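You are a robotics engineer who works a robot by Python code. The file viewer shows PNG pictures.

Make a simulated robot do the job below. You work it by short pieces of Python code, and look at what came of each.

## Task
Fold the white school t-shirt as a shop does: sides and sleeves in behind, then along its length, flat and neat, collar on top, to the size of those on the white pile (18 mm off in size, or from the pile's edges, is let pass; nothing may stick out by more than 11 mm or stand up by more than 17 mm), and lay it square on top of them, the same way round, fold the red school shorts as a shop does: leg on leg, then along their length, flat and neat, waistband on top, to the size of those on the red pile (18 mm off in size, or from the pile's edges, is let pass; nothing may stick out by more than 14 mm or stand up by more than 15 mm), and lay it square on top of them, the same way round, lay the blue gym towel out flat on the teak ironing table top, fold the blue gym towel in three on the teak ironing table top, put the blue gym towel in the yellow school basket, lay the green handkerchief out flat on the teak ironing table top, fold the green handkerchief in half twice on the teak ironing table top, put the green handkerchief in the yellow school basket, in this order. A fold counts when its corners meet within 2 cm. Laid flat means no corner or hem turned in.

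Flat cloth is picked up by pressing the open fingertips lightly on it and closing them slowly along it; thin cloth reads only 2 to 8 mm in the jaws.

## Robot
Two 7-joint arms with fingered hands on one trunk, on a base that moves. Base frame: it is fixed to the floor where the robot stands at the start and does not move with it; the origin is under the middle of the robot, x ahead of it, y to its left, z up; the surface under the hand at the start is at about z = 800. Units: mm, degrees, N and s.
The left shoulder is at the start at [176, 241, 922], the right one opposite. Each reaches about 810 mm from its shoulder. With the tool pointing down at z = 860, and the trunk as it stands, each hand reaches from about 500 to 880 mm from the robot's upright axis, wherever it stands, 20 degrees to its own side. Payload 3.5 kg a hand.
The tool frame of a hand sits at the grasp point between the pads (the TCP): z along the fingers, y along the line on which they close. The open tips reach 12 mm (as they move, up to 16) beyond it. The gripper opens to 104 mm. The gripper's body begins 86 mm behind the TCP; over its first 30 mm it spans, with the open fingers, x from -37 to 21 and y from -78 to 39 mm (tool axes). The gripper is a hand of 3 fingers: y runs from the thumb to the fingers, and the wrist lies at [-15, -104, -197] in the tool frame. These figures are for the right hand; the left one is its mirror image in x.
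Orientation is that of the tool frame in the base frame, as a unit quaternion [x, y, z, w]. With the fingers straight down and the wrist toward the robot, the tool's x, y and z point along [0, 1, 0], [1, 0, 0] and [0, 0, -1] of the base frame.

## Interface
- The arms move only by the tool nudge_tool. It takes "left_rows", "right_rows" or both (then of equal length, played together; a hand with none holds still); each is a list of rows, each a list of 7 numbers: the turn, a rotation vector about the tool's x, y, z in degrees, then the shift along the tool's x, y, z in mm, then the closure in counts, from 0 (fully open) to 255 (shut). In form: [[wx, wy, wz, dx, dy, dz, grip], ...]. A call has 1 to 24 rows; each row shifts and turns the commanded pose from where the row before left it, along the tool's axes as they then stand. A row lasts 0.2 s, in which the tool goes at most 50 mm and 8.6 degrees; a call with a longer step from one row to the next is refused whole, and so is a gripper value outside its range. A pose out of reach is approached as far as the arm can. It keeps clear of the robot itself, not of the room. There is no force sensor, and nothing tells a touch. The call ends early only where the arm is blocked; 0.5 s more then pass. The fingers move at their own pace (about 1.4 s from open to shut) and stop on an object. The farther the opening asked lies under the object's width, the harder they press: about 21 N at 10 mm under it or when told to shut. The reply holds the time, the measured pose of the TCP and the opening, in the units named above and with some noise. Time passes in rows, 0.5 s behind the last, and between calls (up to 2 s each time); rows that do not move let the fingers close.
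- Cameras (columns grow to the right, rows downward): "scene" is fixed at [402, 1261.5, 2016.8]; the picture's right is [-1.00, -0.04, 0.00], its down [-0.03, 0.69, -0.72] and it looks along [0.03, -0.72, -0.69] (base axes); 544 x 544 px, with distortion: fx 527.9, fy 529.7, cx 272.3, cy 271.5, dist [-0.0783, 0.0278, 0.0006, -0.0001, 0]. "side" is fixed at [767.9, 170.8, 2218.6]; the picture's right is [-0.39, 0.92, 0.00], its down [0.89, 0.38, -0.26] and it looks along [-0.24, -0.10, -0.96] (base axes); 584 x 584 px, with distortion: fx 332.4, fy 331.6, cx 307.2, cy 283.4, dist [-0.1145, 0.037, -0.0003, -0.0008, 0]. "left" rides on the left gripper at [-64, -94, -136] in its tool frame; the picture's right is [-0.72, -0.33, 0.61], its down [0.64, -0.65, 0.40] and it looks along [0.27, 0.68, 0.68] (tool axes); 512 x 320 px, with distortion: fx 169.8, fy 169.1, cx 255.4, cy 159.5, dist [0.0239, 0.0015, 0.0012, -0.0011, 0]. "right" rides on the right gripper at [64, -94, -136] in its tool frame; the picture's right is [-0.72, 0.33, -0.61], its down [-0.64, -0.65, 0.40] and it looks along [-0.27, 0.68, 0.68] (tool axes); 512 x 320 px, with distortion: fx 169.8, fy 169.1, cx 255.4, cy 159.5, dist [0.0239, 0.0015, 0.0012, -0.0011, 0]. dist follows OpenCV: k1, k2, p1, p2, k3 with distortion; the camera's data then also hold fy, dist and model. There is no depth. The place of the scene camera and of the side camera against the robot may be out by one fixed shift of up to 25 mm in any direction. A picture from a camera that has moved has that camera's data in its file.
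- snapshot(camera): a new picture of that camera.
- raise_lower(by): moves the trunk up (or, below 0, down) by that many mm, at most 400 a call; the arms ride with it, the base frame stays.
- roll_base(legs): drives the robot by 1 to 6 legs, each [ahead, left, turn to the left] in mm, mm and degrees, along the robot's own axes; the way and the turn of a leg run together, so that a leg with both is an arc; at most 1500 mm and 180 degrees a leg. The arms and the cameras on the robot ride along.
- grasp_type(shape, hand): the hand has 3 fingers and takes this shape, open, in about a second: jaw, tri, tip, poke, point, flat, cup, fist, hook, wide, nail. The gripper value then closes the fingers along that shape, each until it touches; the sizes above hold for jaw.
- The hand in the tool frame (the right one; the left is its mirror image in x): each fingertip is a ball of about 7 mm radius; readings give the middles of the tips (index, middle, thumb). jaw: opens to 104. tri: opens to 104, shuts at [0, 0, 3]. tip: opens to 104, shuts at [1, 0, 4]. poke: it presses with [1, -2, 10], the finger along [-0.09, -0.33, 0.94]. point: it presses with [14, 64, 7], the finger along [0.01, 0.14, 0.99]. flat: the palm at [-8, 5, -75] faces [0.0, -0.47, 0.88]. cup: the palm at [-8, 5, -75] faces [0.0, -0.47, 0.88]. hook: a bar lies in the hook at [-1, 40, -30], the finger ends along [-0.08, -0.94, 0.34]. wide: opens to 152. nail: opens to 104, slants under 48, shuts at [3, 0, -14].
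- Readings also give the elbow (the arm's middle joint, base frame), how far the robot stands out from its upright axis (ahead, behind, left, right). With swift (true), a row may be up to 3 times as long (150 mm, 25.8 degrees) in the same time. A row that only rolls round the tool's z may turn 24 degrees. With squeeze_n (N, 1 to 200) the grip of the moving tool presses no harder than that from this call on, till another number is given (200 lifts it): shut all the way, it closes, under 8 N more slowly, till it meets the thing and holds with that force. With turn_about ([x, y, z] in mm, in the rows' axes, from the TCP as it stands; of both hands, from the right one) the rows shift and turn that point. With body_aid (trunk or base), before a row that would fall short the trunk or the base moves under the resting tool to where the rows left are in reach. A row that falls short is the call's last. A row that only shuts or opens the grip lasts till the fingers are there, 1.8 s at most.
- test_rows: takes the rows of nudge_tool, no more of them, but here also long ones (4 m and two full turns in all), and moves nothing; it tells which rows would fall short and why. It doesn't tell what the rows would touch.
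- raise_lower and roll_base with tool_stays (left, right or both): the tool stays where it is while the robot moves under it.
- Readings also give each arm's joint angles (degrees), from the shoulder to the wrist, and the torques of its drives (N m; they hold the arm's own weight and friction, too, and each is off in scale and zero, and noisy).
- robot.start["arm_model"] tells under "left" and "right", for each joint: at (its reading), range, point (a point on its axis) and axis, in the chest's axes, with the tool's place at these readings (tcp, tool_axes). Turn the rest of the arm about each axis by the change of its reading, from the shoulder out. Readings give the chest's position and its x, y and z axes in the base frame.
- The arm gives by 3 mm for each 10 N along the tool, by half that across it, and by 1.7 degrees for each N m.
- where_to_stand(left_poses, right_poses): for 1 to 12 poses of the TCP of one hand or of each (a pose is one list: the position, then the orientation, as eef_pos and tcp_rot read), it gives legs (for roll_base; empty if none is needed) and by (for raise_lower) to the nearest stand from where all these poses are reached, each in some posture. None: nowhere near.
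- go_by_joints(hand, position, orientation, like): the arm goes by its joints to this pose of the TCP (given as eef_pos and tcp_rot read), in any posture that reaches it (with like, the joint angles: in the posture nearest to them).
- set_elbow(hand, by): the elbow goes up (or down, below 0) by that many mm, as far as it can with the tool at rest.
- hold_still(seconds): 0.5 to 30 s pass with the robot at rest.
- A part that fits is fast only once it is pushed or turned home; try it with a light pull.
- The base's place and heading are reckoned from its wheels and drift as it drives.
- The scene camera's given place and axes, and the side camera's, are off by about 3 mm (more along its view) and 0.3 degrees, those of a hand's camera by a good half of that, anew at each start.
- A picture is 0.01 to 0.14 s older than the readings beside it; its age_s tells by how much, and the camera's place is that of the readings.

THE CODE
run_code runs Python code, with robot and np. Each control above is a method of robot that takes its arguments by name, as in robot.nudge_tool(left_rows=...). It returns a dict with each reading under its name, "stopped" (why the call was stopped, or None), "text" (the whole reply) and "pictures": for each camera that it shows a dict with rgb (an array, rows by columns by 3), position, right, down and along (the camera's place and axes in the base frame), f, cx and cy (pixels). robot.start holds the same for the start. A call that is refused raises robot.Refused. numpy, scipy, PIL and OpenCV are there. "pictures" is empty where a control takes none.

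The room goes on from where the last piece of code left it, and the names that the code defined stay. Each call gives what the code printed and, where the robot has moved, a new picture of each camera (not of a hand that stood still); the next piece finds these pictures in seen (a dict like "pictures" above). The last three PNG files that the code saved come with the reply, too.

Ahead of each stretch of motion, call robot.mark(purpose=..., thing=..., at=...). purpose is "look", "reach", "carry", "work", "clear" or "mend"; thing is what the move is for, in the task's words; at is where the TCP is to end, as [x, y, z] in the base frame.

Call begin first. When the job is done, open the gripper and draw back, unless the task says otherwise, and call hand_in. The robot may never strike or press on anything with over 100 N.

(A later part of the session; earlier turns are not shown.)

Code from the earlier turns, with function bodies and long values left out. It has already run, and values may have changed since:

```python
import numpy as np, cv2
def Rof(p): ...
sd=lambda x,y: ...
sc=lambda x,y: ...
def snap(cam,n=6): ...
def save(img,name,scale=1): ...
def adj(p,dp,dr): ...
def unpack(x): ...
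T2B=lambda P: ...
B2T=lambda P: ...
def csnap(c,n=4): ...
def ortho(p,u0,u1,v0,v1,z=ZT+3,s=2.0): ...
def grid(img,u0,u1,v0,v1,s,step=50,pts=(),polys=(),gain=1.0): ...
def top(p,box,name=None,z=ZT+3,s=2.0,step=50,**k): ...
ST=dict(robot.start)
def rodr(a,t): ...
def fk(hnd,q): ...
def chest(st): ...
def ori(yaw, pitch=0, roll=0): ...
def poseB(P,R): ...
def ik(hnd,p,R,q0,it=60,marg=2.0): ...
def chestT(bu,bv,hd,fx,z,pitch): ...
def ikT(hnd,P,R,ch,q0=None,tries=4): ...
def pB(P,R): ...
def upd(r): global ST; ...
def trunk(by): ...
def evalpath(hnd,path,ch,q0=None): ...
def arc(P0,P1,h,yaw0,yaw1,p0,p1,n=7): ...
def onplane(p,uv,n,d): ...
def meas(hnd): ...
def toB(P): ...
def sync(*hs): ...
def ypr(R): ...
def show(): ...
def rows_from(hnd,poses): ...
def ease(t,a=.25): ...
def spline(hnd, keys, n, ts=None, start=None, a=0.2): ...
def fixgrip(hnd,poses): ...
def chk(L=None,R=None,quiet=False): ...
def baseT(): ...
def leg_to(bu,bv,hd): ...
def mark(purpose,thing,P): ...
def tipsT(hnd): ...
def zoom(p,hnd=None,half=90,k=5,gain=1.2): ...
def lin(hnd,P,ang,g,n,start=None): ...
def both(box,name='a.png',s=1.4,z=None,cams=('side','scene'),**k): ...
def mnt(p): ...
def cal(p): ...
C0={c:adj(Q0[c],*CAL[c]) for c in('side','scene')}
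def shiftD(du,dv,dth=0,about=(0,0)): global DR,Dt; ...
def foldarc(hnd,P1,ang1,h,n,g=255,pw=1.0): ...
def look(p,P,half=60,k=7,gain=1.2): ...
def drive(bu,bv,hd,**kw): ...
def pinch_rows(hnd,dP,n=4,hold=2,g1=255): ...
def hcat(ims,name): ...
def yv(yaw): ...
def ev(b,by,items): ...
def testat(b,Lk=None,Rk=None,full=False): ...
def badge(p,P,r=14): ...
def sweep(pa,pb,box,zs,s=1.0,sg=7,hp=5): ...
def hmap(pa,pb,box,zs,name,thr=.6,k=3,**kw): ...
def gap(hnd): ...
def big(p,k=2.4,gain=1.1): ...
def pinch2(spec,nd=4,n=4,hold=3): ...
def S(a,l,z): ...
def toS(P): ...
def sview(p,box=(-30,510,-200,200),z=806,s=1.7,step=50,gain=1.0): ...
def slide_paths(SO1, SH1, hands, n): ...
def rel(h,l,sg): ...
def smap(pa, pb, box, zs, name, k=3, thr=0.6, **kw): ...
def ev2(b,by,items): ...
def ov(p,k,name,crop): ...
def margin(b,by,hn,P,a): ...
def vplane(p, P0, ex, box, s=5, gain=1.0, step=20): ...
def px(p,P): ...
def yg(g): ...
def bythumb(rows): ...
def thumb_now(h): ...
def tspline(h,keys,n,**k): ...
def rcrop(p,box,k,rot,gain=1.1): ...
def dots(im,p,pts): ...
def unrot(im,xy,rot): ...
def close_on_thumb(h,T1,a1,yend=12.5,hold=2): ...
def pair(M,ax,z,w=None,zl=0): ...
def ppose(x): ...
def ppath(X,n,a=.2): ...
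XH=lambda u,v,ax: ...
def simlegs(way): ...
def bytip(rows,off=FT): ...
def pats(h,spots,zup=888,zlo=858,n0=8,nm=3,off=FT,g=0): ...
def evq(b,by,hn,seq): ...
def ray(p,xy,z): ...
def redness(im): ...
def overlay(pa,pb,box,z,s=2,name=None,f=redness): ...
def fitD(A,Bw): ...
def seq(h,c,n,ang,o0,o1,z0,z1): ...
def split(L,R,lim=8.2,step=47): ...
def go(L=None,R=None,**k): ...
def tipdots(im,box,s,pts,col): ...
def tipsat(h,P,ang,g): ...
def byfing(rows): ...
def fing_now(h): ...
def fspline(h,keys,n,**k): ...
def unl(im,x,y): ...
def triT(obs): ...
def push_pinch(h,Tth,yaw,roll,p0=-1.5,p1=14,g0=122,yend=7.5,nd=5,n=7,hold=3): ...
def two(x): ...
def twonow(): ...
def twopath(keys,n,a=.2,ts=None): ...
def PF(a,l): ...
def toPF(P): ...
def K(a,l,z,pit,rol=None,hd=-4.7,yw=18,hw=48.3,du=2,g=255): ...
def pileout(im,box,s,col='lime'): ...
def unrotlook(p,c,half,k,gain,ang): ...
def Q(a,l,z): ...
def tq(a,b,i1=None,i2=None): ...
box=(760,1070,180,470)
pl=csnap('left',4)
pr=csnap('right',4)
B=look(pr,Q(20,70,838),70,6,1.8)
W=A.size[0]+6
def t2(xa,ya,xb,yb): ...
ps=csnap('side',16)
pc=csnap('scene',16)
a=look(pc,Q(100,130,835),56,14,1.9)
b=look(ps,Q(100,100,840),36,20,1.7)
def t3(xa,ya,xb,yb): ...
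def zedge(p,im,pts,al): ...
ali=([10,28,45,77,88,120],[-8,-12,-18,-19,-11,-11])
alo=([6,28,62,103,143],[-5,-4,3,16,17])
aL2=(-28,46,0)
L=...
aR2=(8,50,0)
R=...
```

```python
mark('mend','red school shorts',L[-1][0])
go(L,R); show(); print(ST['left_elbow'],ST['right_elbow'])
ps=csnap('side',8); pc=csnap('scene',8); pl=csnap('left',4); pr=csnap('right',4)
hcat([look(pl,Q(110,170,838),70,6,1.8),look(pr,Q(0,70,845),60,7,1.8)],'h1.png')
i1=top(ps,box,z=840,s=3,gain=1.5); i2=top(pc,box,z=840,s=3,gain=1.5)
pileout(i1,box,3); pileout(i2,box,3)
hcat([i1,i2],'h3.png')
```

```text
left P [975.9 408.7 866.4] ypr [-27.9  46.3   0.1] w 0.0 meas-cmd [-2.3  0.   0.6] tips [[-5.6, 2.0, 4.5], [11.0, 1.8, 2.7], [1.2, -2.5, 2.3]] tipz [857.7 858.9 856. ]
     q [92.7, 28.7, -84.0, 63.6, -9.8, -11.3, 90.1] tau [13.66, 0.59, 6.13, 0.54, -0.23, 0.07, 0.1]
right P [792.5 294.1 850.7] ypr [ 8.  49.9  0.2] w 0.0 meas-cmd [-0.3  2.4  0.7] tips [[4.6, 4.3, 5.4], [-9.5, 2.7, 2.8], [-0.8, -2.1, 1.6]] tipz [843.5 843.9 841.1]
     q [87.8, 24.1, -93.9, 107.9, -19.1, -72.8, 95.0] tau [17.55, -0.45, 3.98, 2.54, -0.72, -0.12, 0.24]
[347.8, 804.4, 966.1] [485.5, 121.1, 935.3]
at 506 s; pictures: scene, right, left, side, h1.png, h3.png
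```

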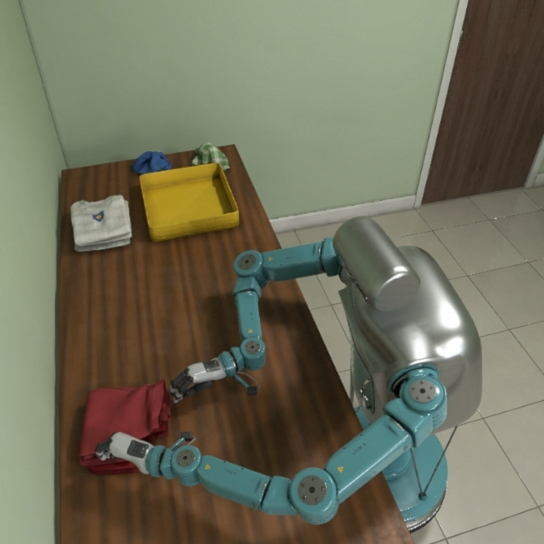

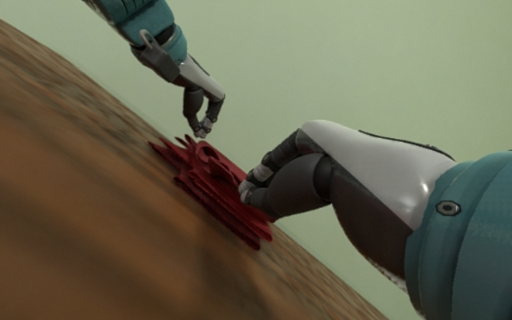

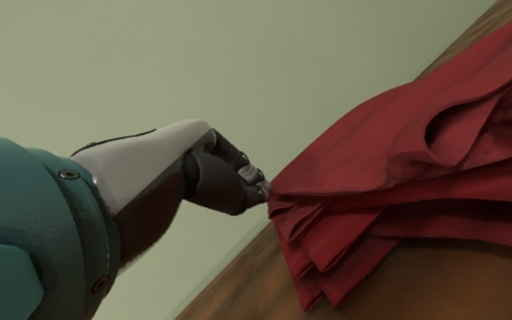

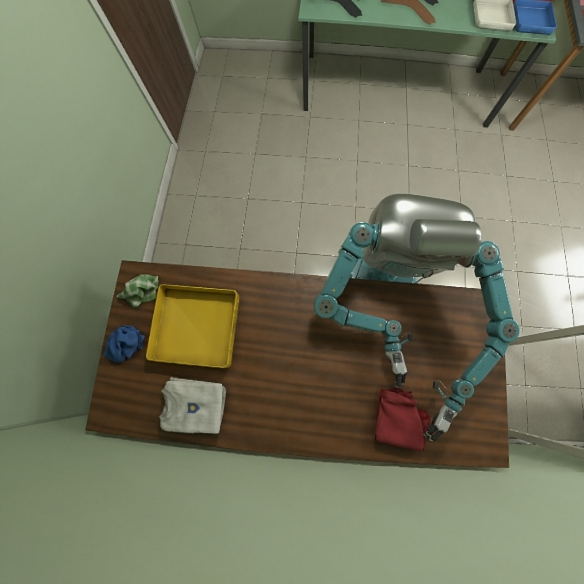

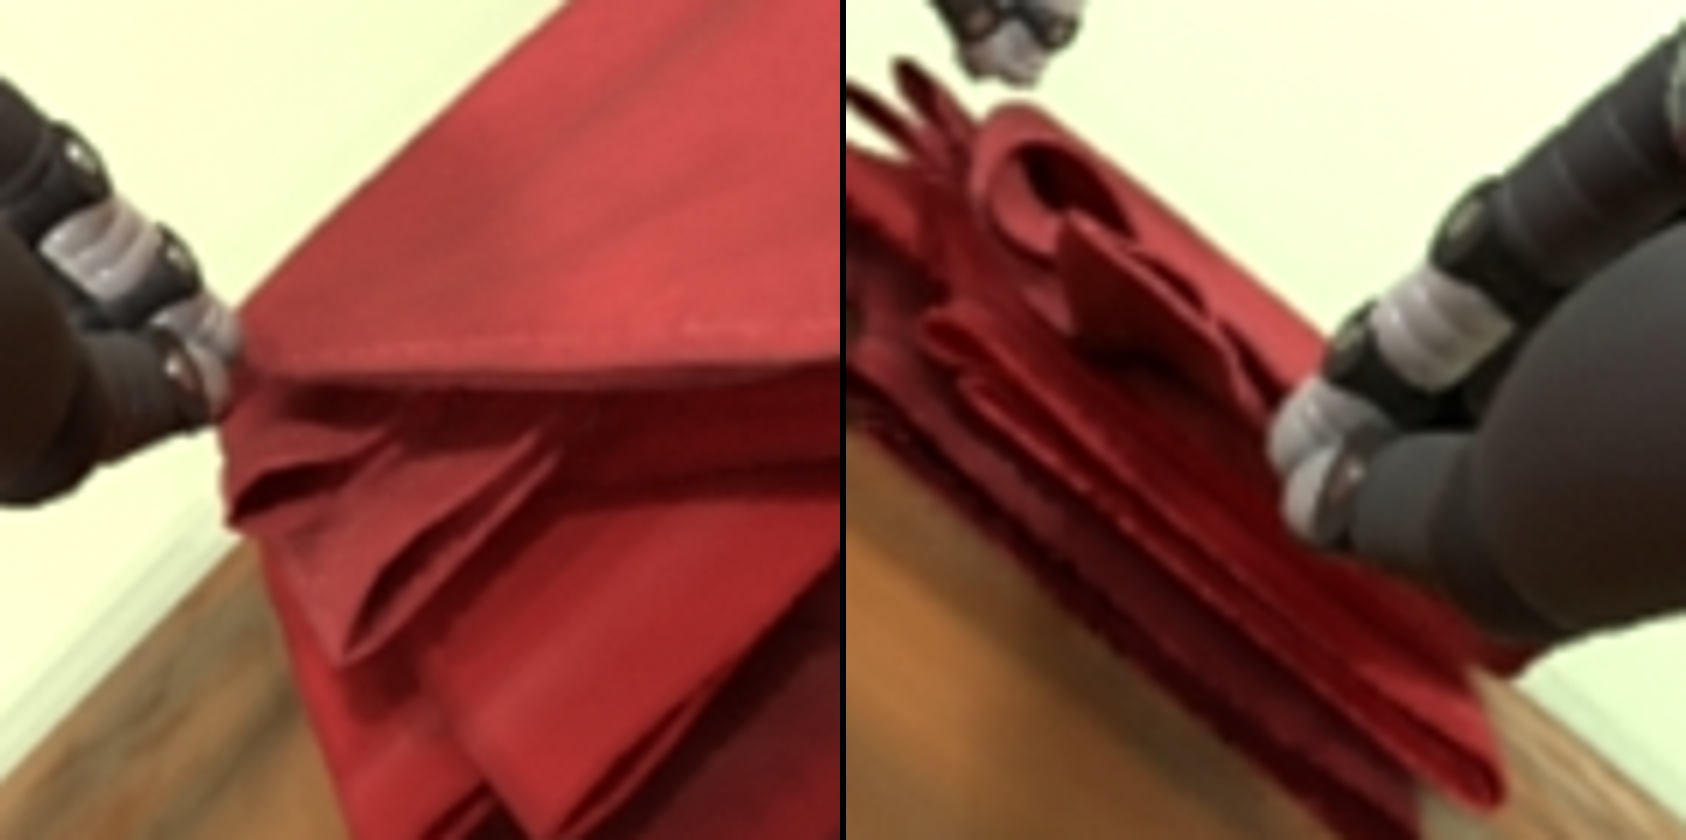

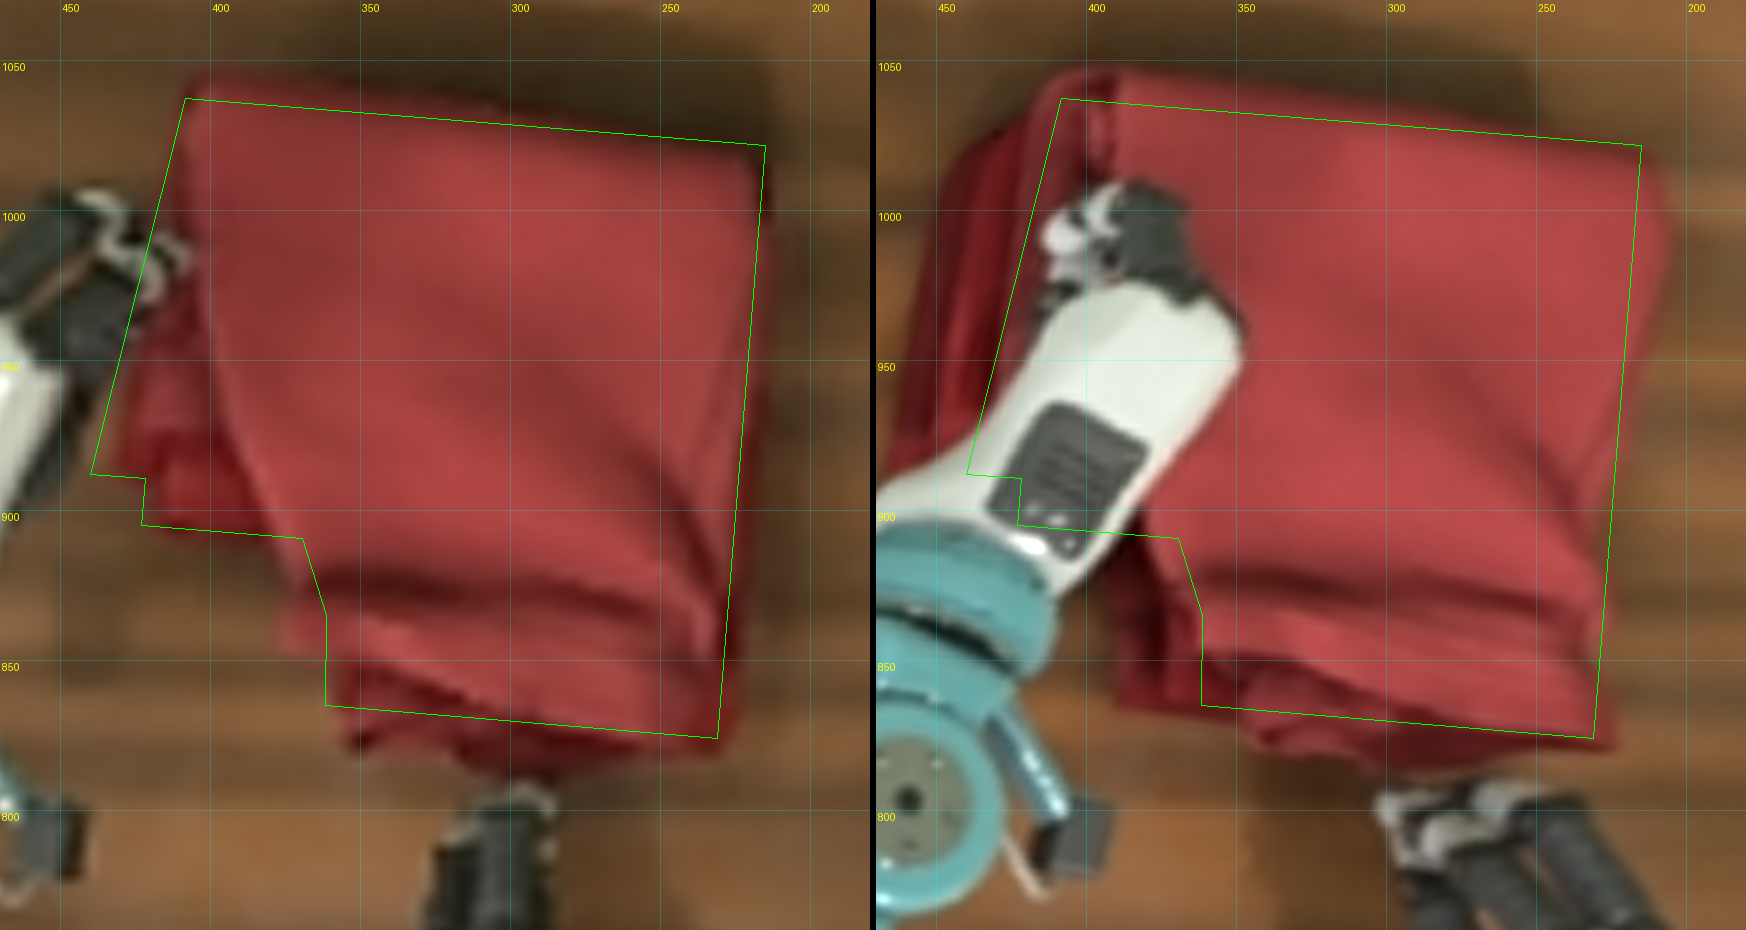

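```python
big(pl,3,1.6).save('h0.png')
L=spline('left',[(np.array(Q(129,194,850)),aL2,255),(np.array(Q(128,194,836.5)),aL2,255)],5)
L+= [L[-1]]
L+=spline('left',[(np.array(Q(104,197,836)),aL2,255)],6,start=(np.array(Q(128,194,836.5)),aL2,255))
L+=[L[-1]]
R=spline('right',[(np.array(Q(-32,58,849.5)),aR2,255)],6)
R+=spline('right',[(np.array(Q(-17,59,841)),aR2,255)],6,start=(np.array(Q(-32,58,849.5)),aR2,255))
R+=[R[-1]]
chk(L,R,quiet=True)
mark('mend','red school shorts',L[-1][0])
go(L,R); show(); print(ST['left_elbow'],ST['right_elbow'])
ps=csnap('side',8); pc=csnap('scene',8); pl=csnap('left',4); pr=csnap('right',4)
hcat([look(pl,Q(90,160,838),105,4,1.8),look(pr,Q(0,70,845),60,7,1.8)],'h1.png')
i1=top(ps,box,z=840,s=3,gain=1.5); i2=top(pc,box,z=840,s=3,gain=1.5)
pileout(i1,box,3); pileout(i2,box,3)
hcat([i1,i2],'h3.png')
```

```text
left P [945.5 420.1 841.8] ypr [-27.6  46.6   0.1] w 0.0 meas-cmd [1.7 1.3 5.8] tips [[-6.9, 5.0, 3.7], [6.9, 1.1, 3.4], [0.3, -0.2, 0.6]] tipz [835.9 833.3 834.2]
     q [86.7, 34.3, -81.0, 74.2, -18.3, -16.2, 94.6] tau [7.67, 2.28, 2.39, 1.14, 0.14, 0.31, 0.03]
right P [811.1 291.8 842.2] ypr [ 8.  49.9  0.2] w 0.0 meas-cmd [-0.8  0.6  1.2] tips [[4.6, 4.3, 5.4], [-9.5, 2.7, 2.8], [-0.8, -2.1, 1.6]] tipz [835.  835.4 832.6]
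     q [88.3, 23.1, -94.7, 102.9, -19.6, -69.2, 97.1] tau [18.86, -0.78, 4.27, 2.49, -0.61, -0.29, 0.13]
[321.1, 827.3, 943.6] [486.3, 129.8, 933.9]
at 508 s; pictures: scene, right, left, side, h0.png, h1.png, h3.png
```

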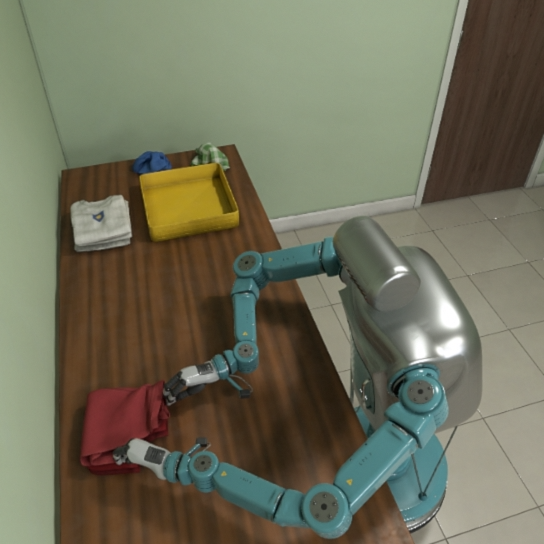

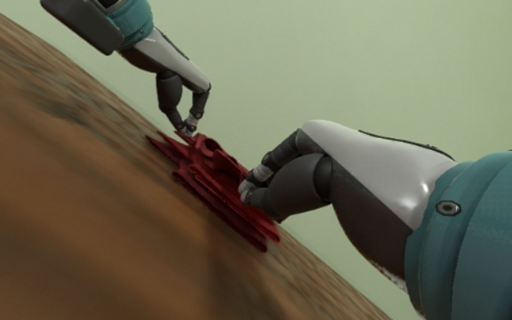

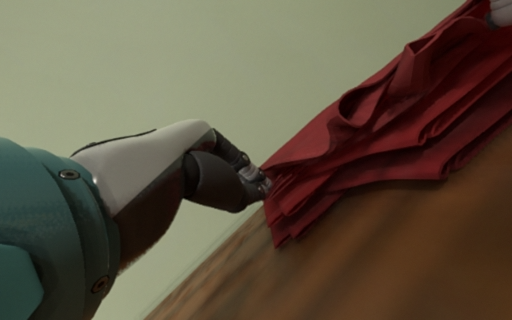

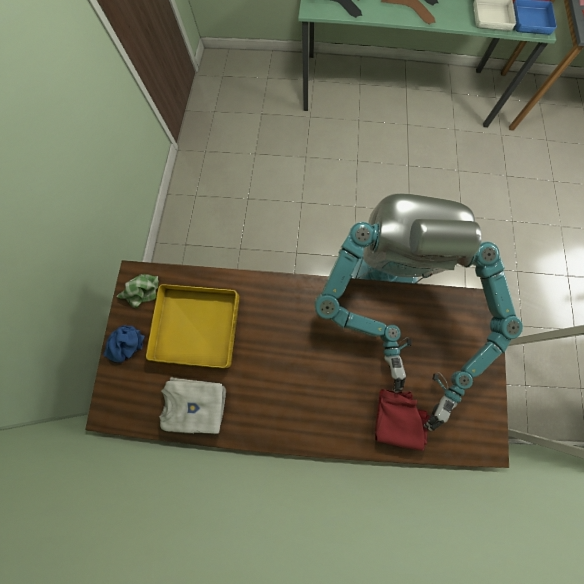

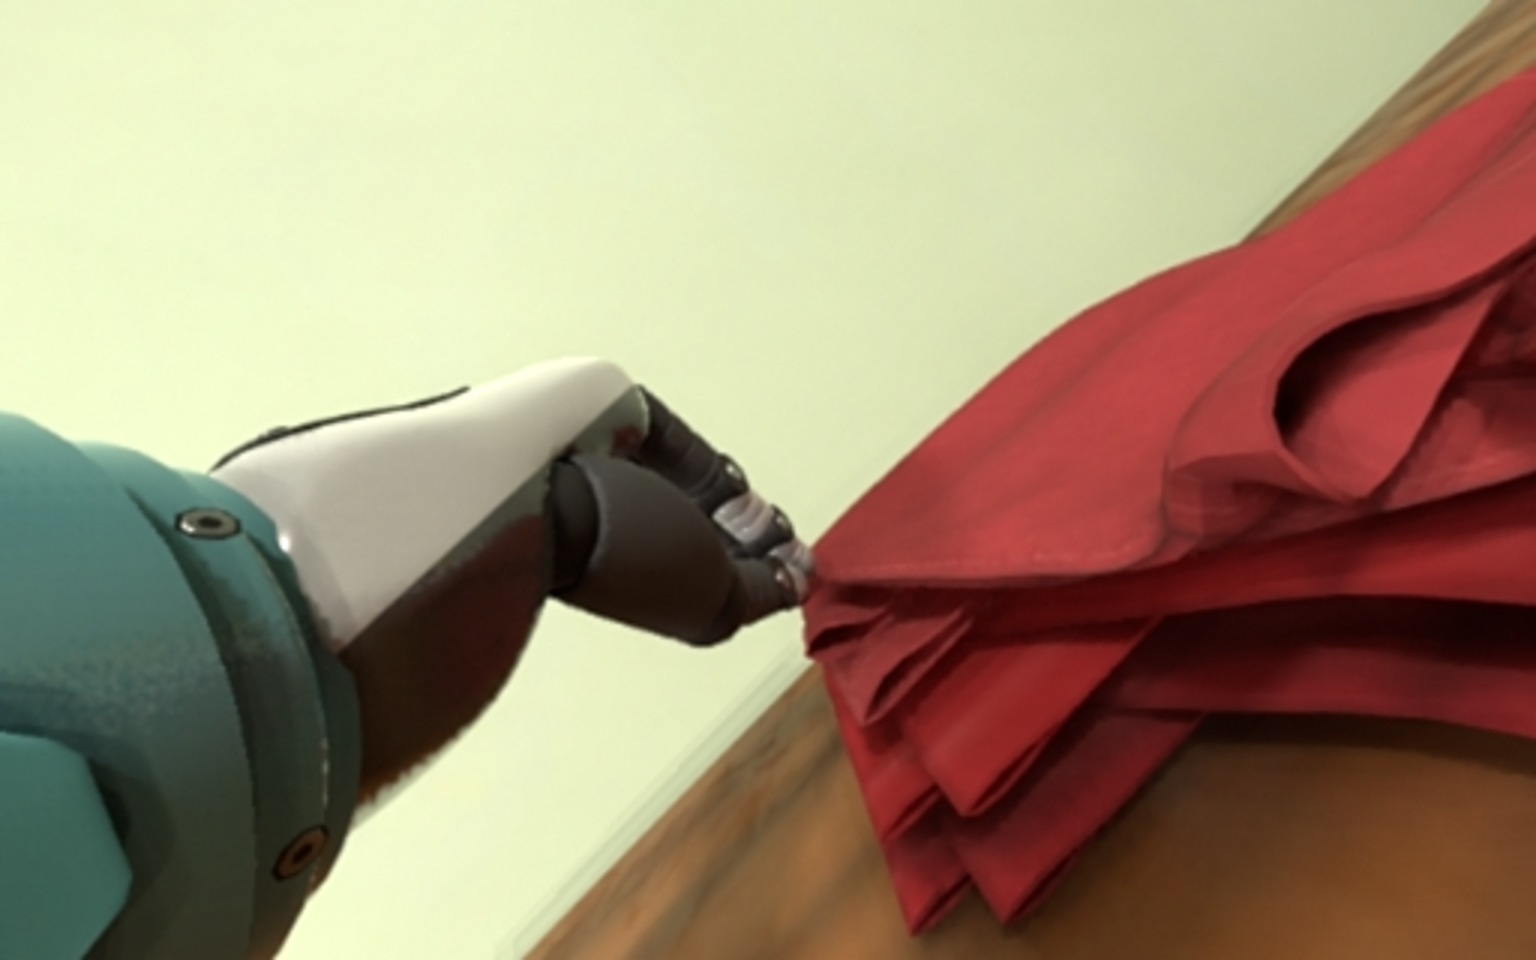

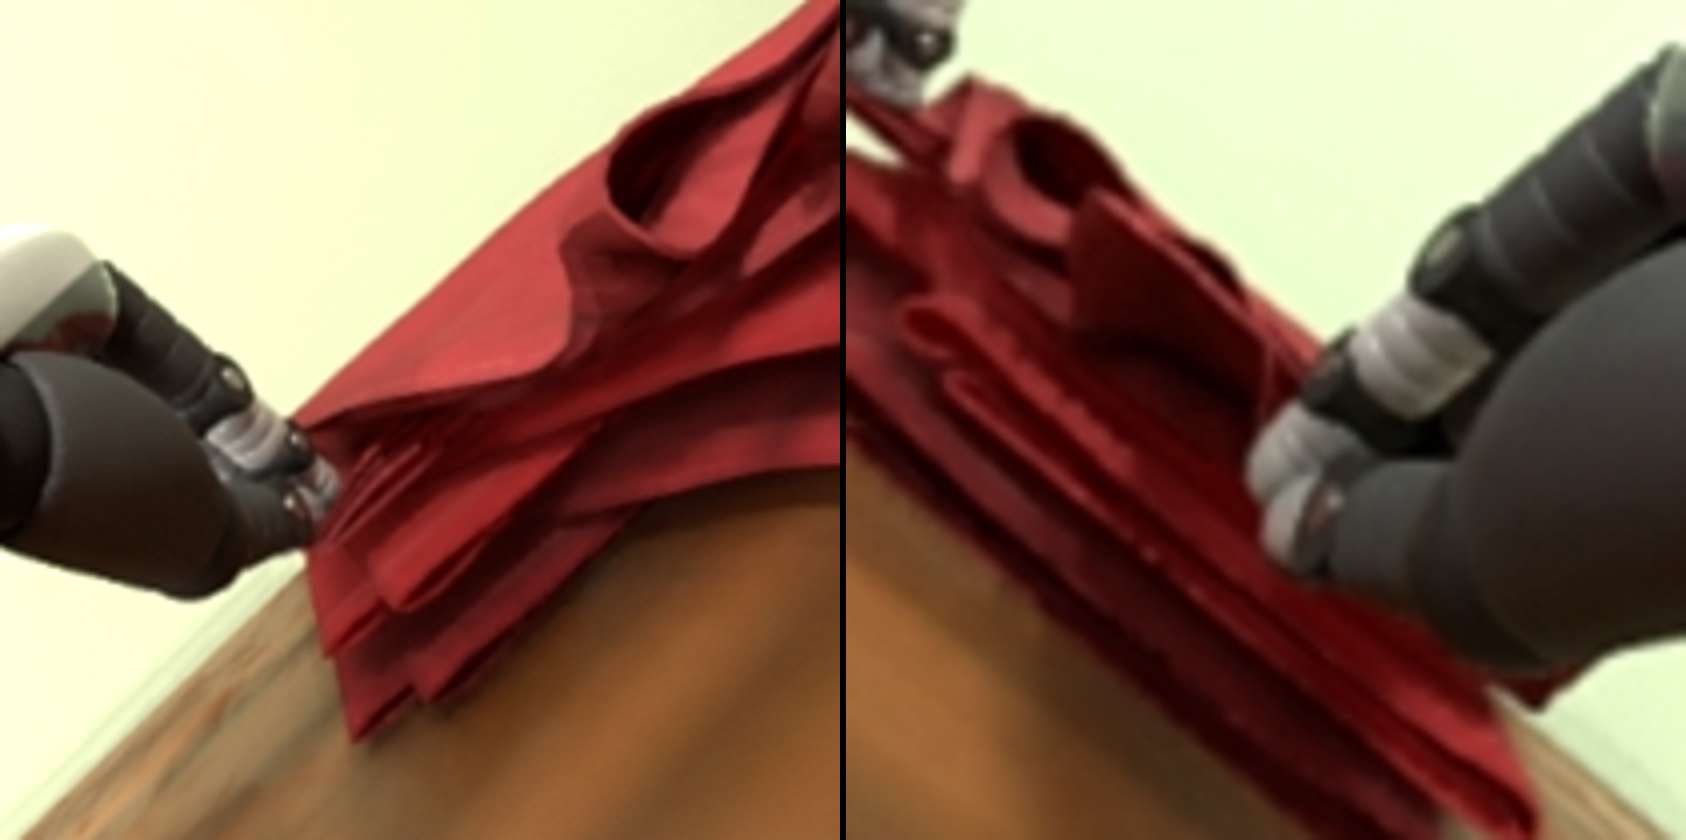

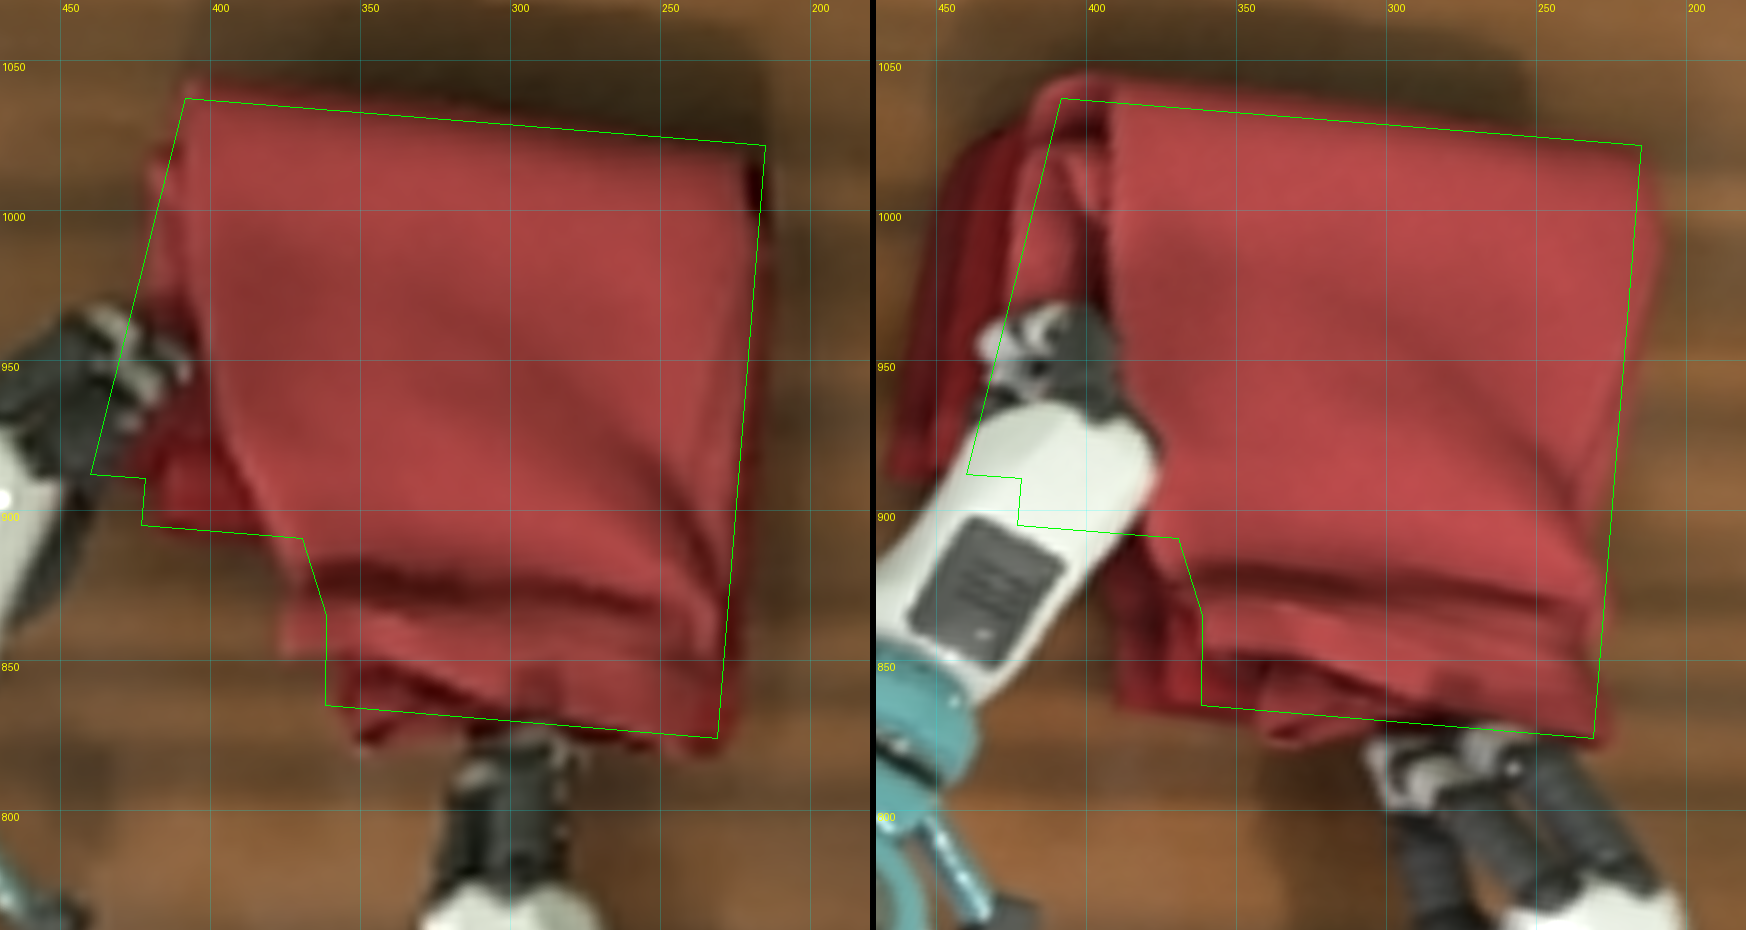

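```python
A=look(pl,Q(10,85,845),70,12,2.0); A.save('h1.png')
B=look(pr,Q(5,75,845),60,14,2.2); B.save('h2.png')
print(B2T(pl['position']),B2T(pr['position']))
```

```text
[772.63274866 438.04436638 862.62874   ] [638.73817064 331.66903365 858.40944   ]
at 508 s; pictures: h1.png, h2.png
```

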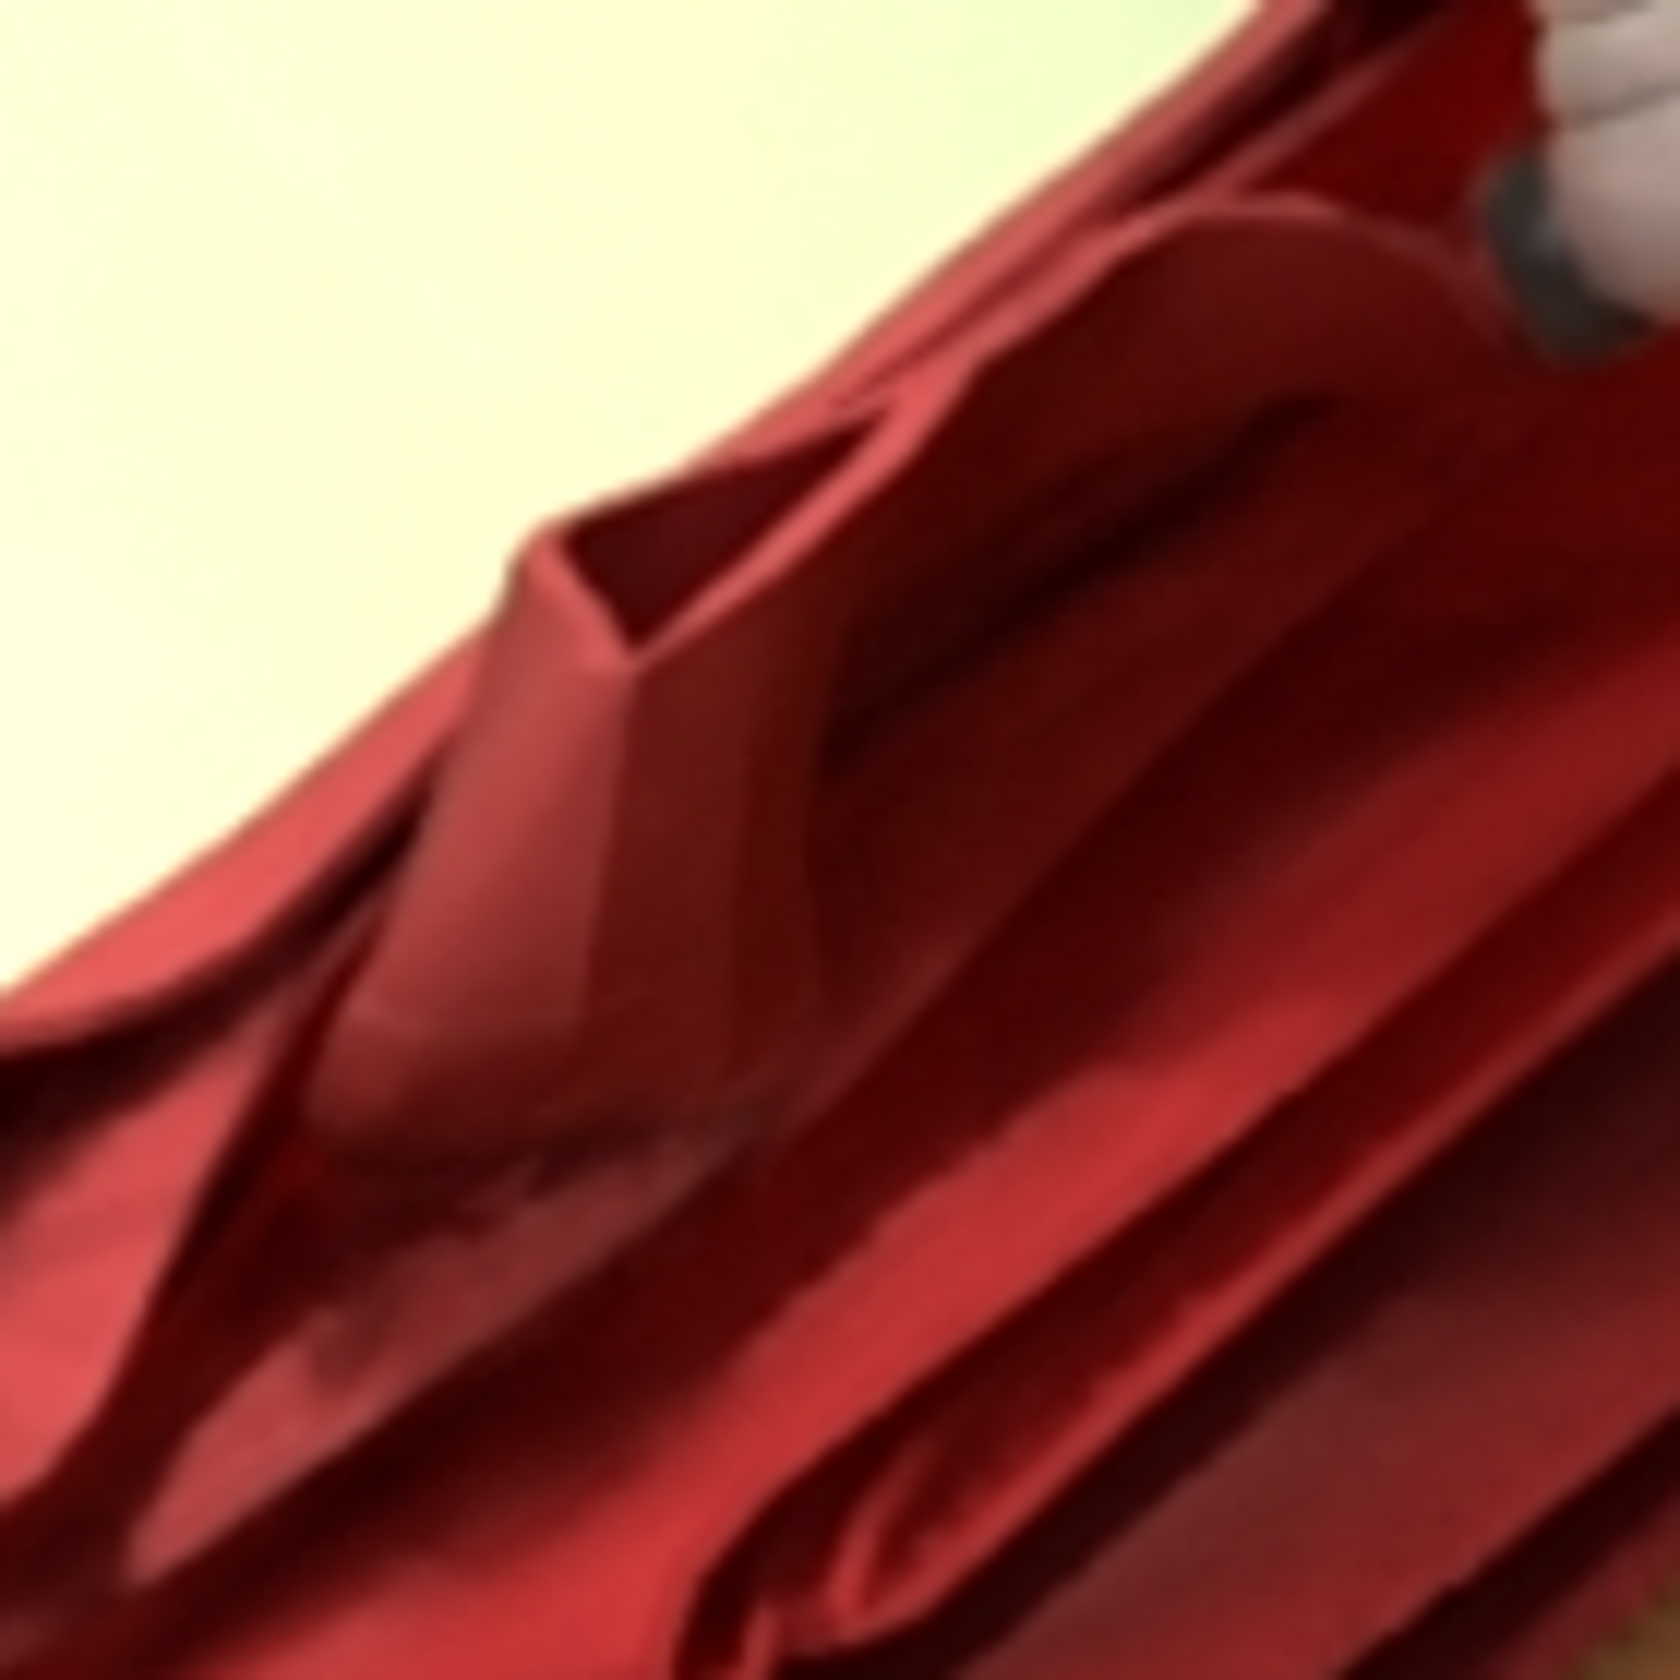

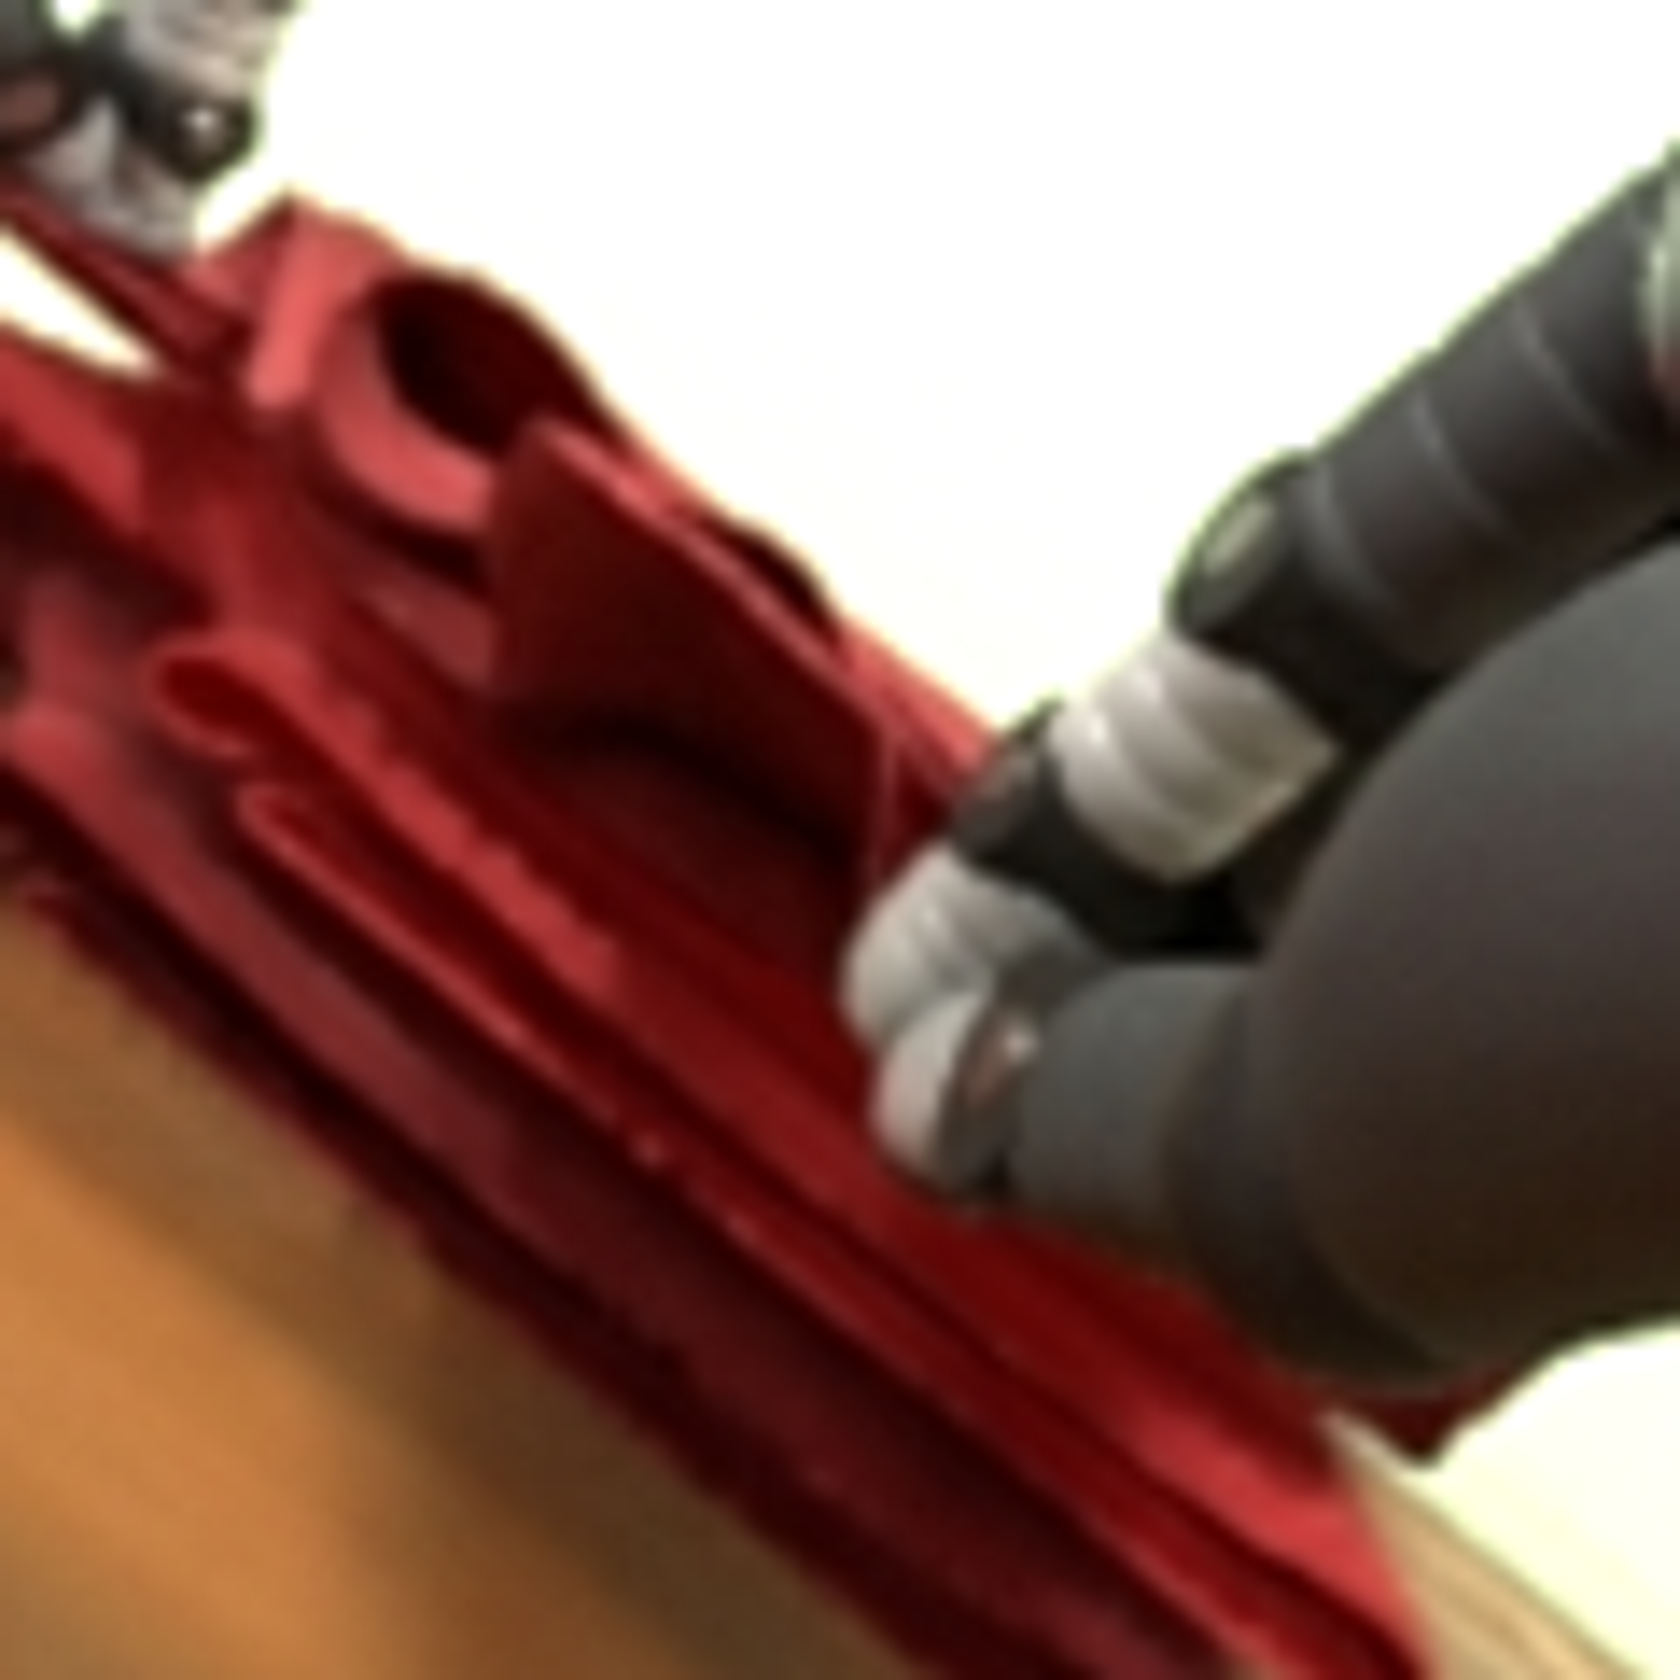

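```python
def t4(xa,ya,xb,yb):
    P,res=triT([(pl,unl(A,xa,ya)),(pr,unl(B,xb,yb))]); return np.r_[toPF(P[:2]),P[2]].round(1),np.round(res,1)
for nm,c in dict(corner=(635,660,545,428),hinge=(580,1030,495,690),kink=(1240,205,885,725),pileL=(838,1600,245,800),pileL0=(690,1640,155,685)).items(): print(nm,t4(*c))
vplane(pl,Q(0,125,0),-4.7,(-40,120,810,880),s=10,gain=2.0,step=10).save('h1.png')
```

```text
corner (array([ -6.3, 114.9, 855. ]), array([0.7, 0.7]))
hinge (array([ 10.2, 105.9, 838.9]), array([2.8, 2.8]))
kink (array([ -3.4,  80. , 853.3]), array([1.7, 1.7]))
pileL (array([ 10.4, 115.6, 816.6]), array([0.4, 0.4]))
pileL0 (array([  6.1, 126.2, 821. ]), array([1.3, 1.3]))
at 508 s; pictures: h1.png
```

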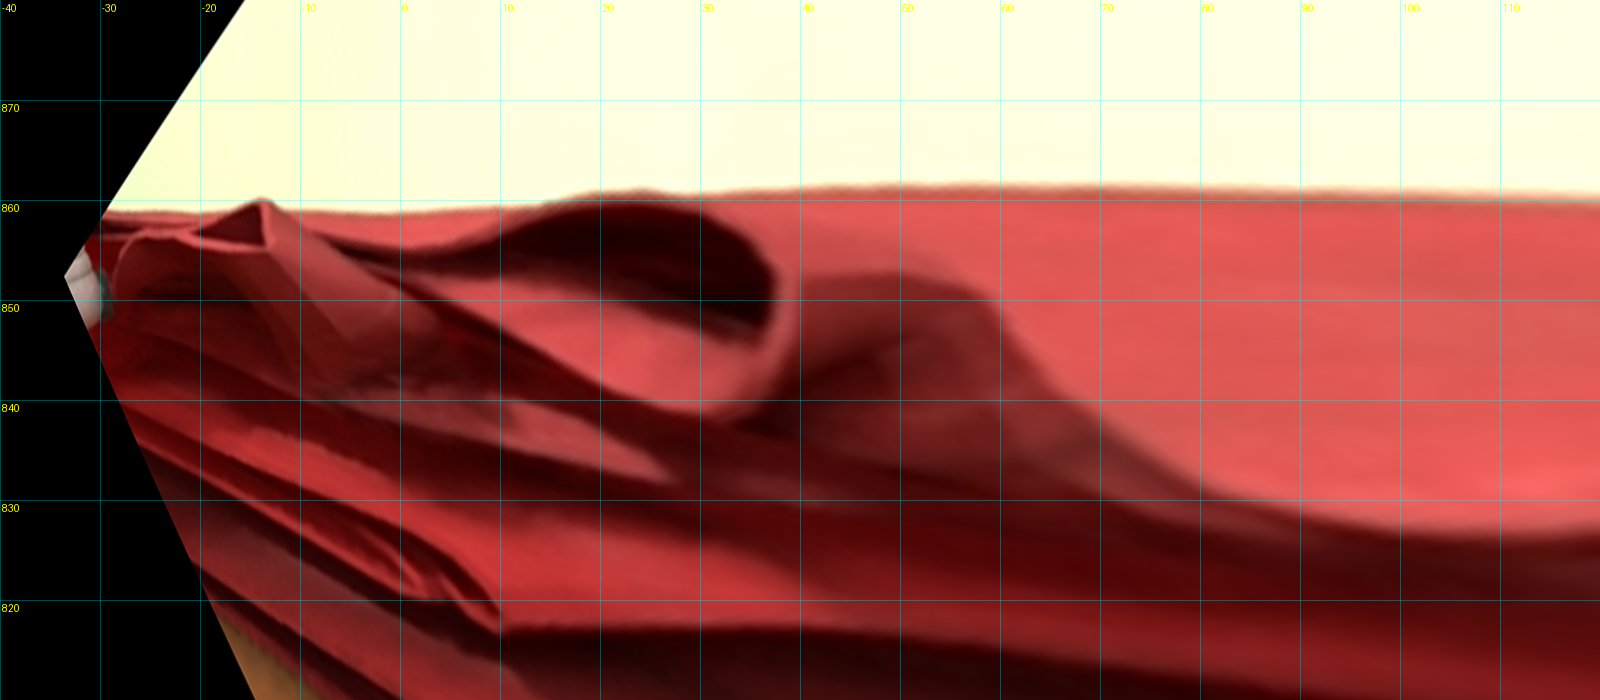

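```python
aL3=(-45,38,0)
L=spline('left',[(np.array(Q(102,198,858)),aL2,255),(np.array(Q(80,175,880)),(-36,42,0),255),(np.array(Q(46,131,878)),aL3,255)],14)
R=spline('right',[(np.array(Q(-29,61,845)),aR2,255),(np.array(Q(-34,82,862)),aR2,255),(np.array(Q(-26,100,868)),aR2,255)],7)
R+=spline('right',[(np.array(Q(-11,101,842.5)),aR2,255)],7,start=(np.array(Q(-26,100,868)),aR2,255))
chk(L,R,quiet=True)
mark('mend','red school shorts',R[-1][0])
go(L,R); show(); print(ST['left_elbow'],ST['right_elbow'])
ps=csnap('side',8); pc=csnap('scene',8); pl=csnap('left',4); pr=csnap('right',4)
hcat([look(pl,Q(15,100,842),70,6,1.9),look(pr,Q(0,80,845),60,7,1.9)],'h1.png')
i1=top(ps,box,z=840,s=3,gain=1.5); i2=top(pc,box,z=840,s=3,gain=1.5)
pileout(i1,box,3); pileout(i2,box,3)
hcat([i1,i2],'h3.png')
```

```text
left P [879.7 358.5 877.4] ypr [-44.8  38.1   0. ] w 0.0 meas-cmd [-0.9  0.7 -0.6] tips [[-7.0, -1.8, 2.0], [11.6, 1.8, 3.3], [0.9, 3.6, -1.4]] tipz [867.7 868.9 873.7]
     q [109.9, 35.3, -106.5, 83.8, 6.8, -7.1, 88.9] tau [12.74, -0.19, 6.7, -1.13, -0.08, 0.15, 0.06]
right P [819.9 333.7 842.3] ypr [ 8.  49.9  0.2] w 0.0 meas-cmd [-1.4  1.1 -0.2] tips [[4.6, 4.3, 5.4], [-9.5, 2.7, 2.8], [-0.8, -2.1, 1.6]] tipz [835.1 835.5 832.7]
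     q [87.5, 15.2, -93.3, 95.9, -19.0, -69.7, 95.6] tau [18.12, -1.3, 3.98, 2.26, -0.68, -0.34, 0.15]
[333.9, 835.3, 1037.4] [485.7, 170.2, 929.8]
at 512 s; pictures: scene, right, left, side, h1.png, h3.png
```

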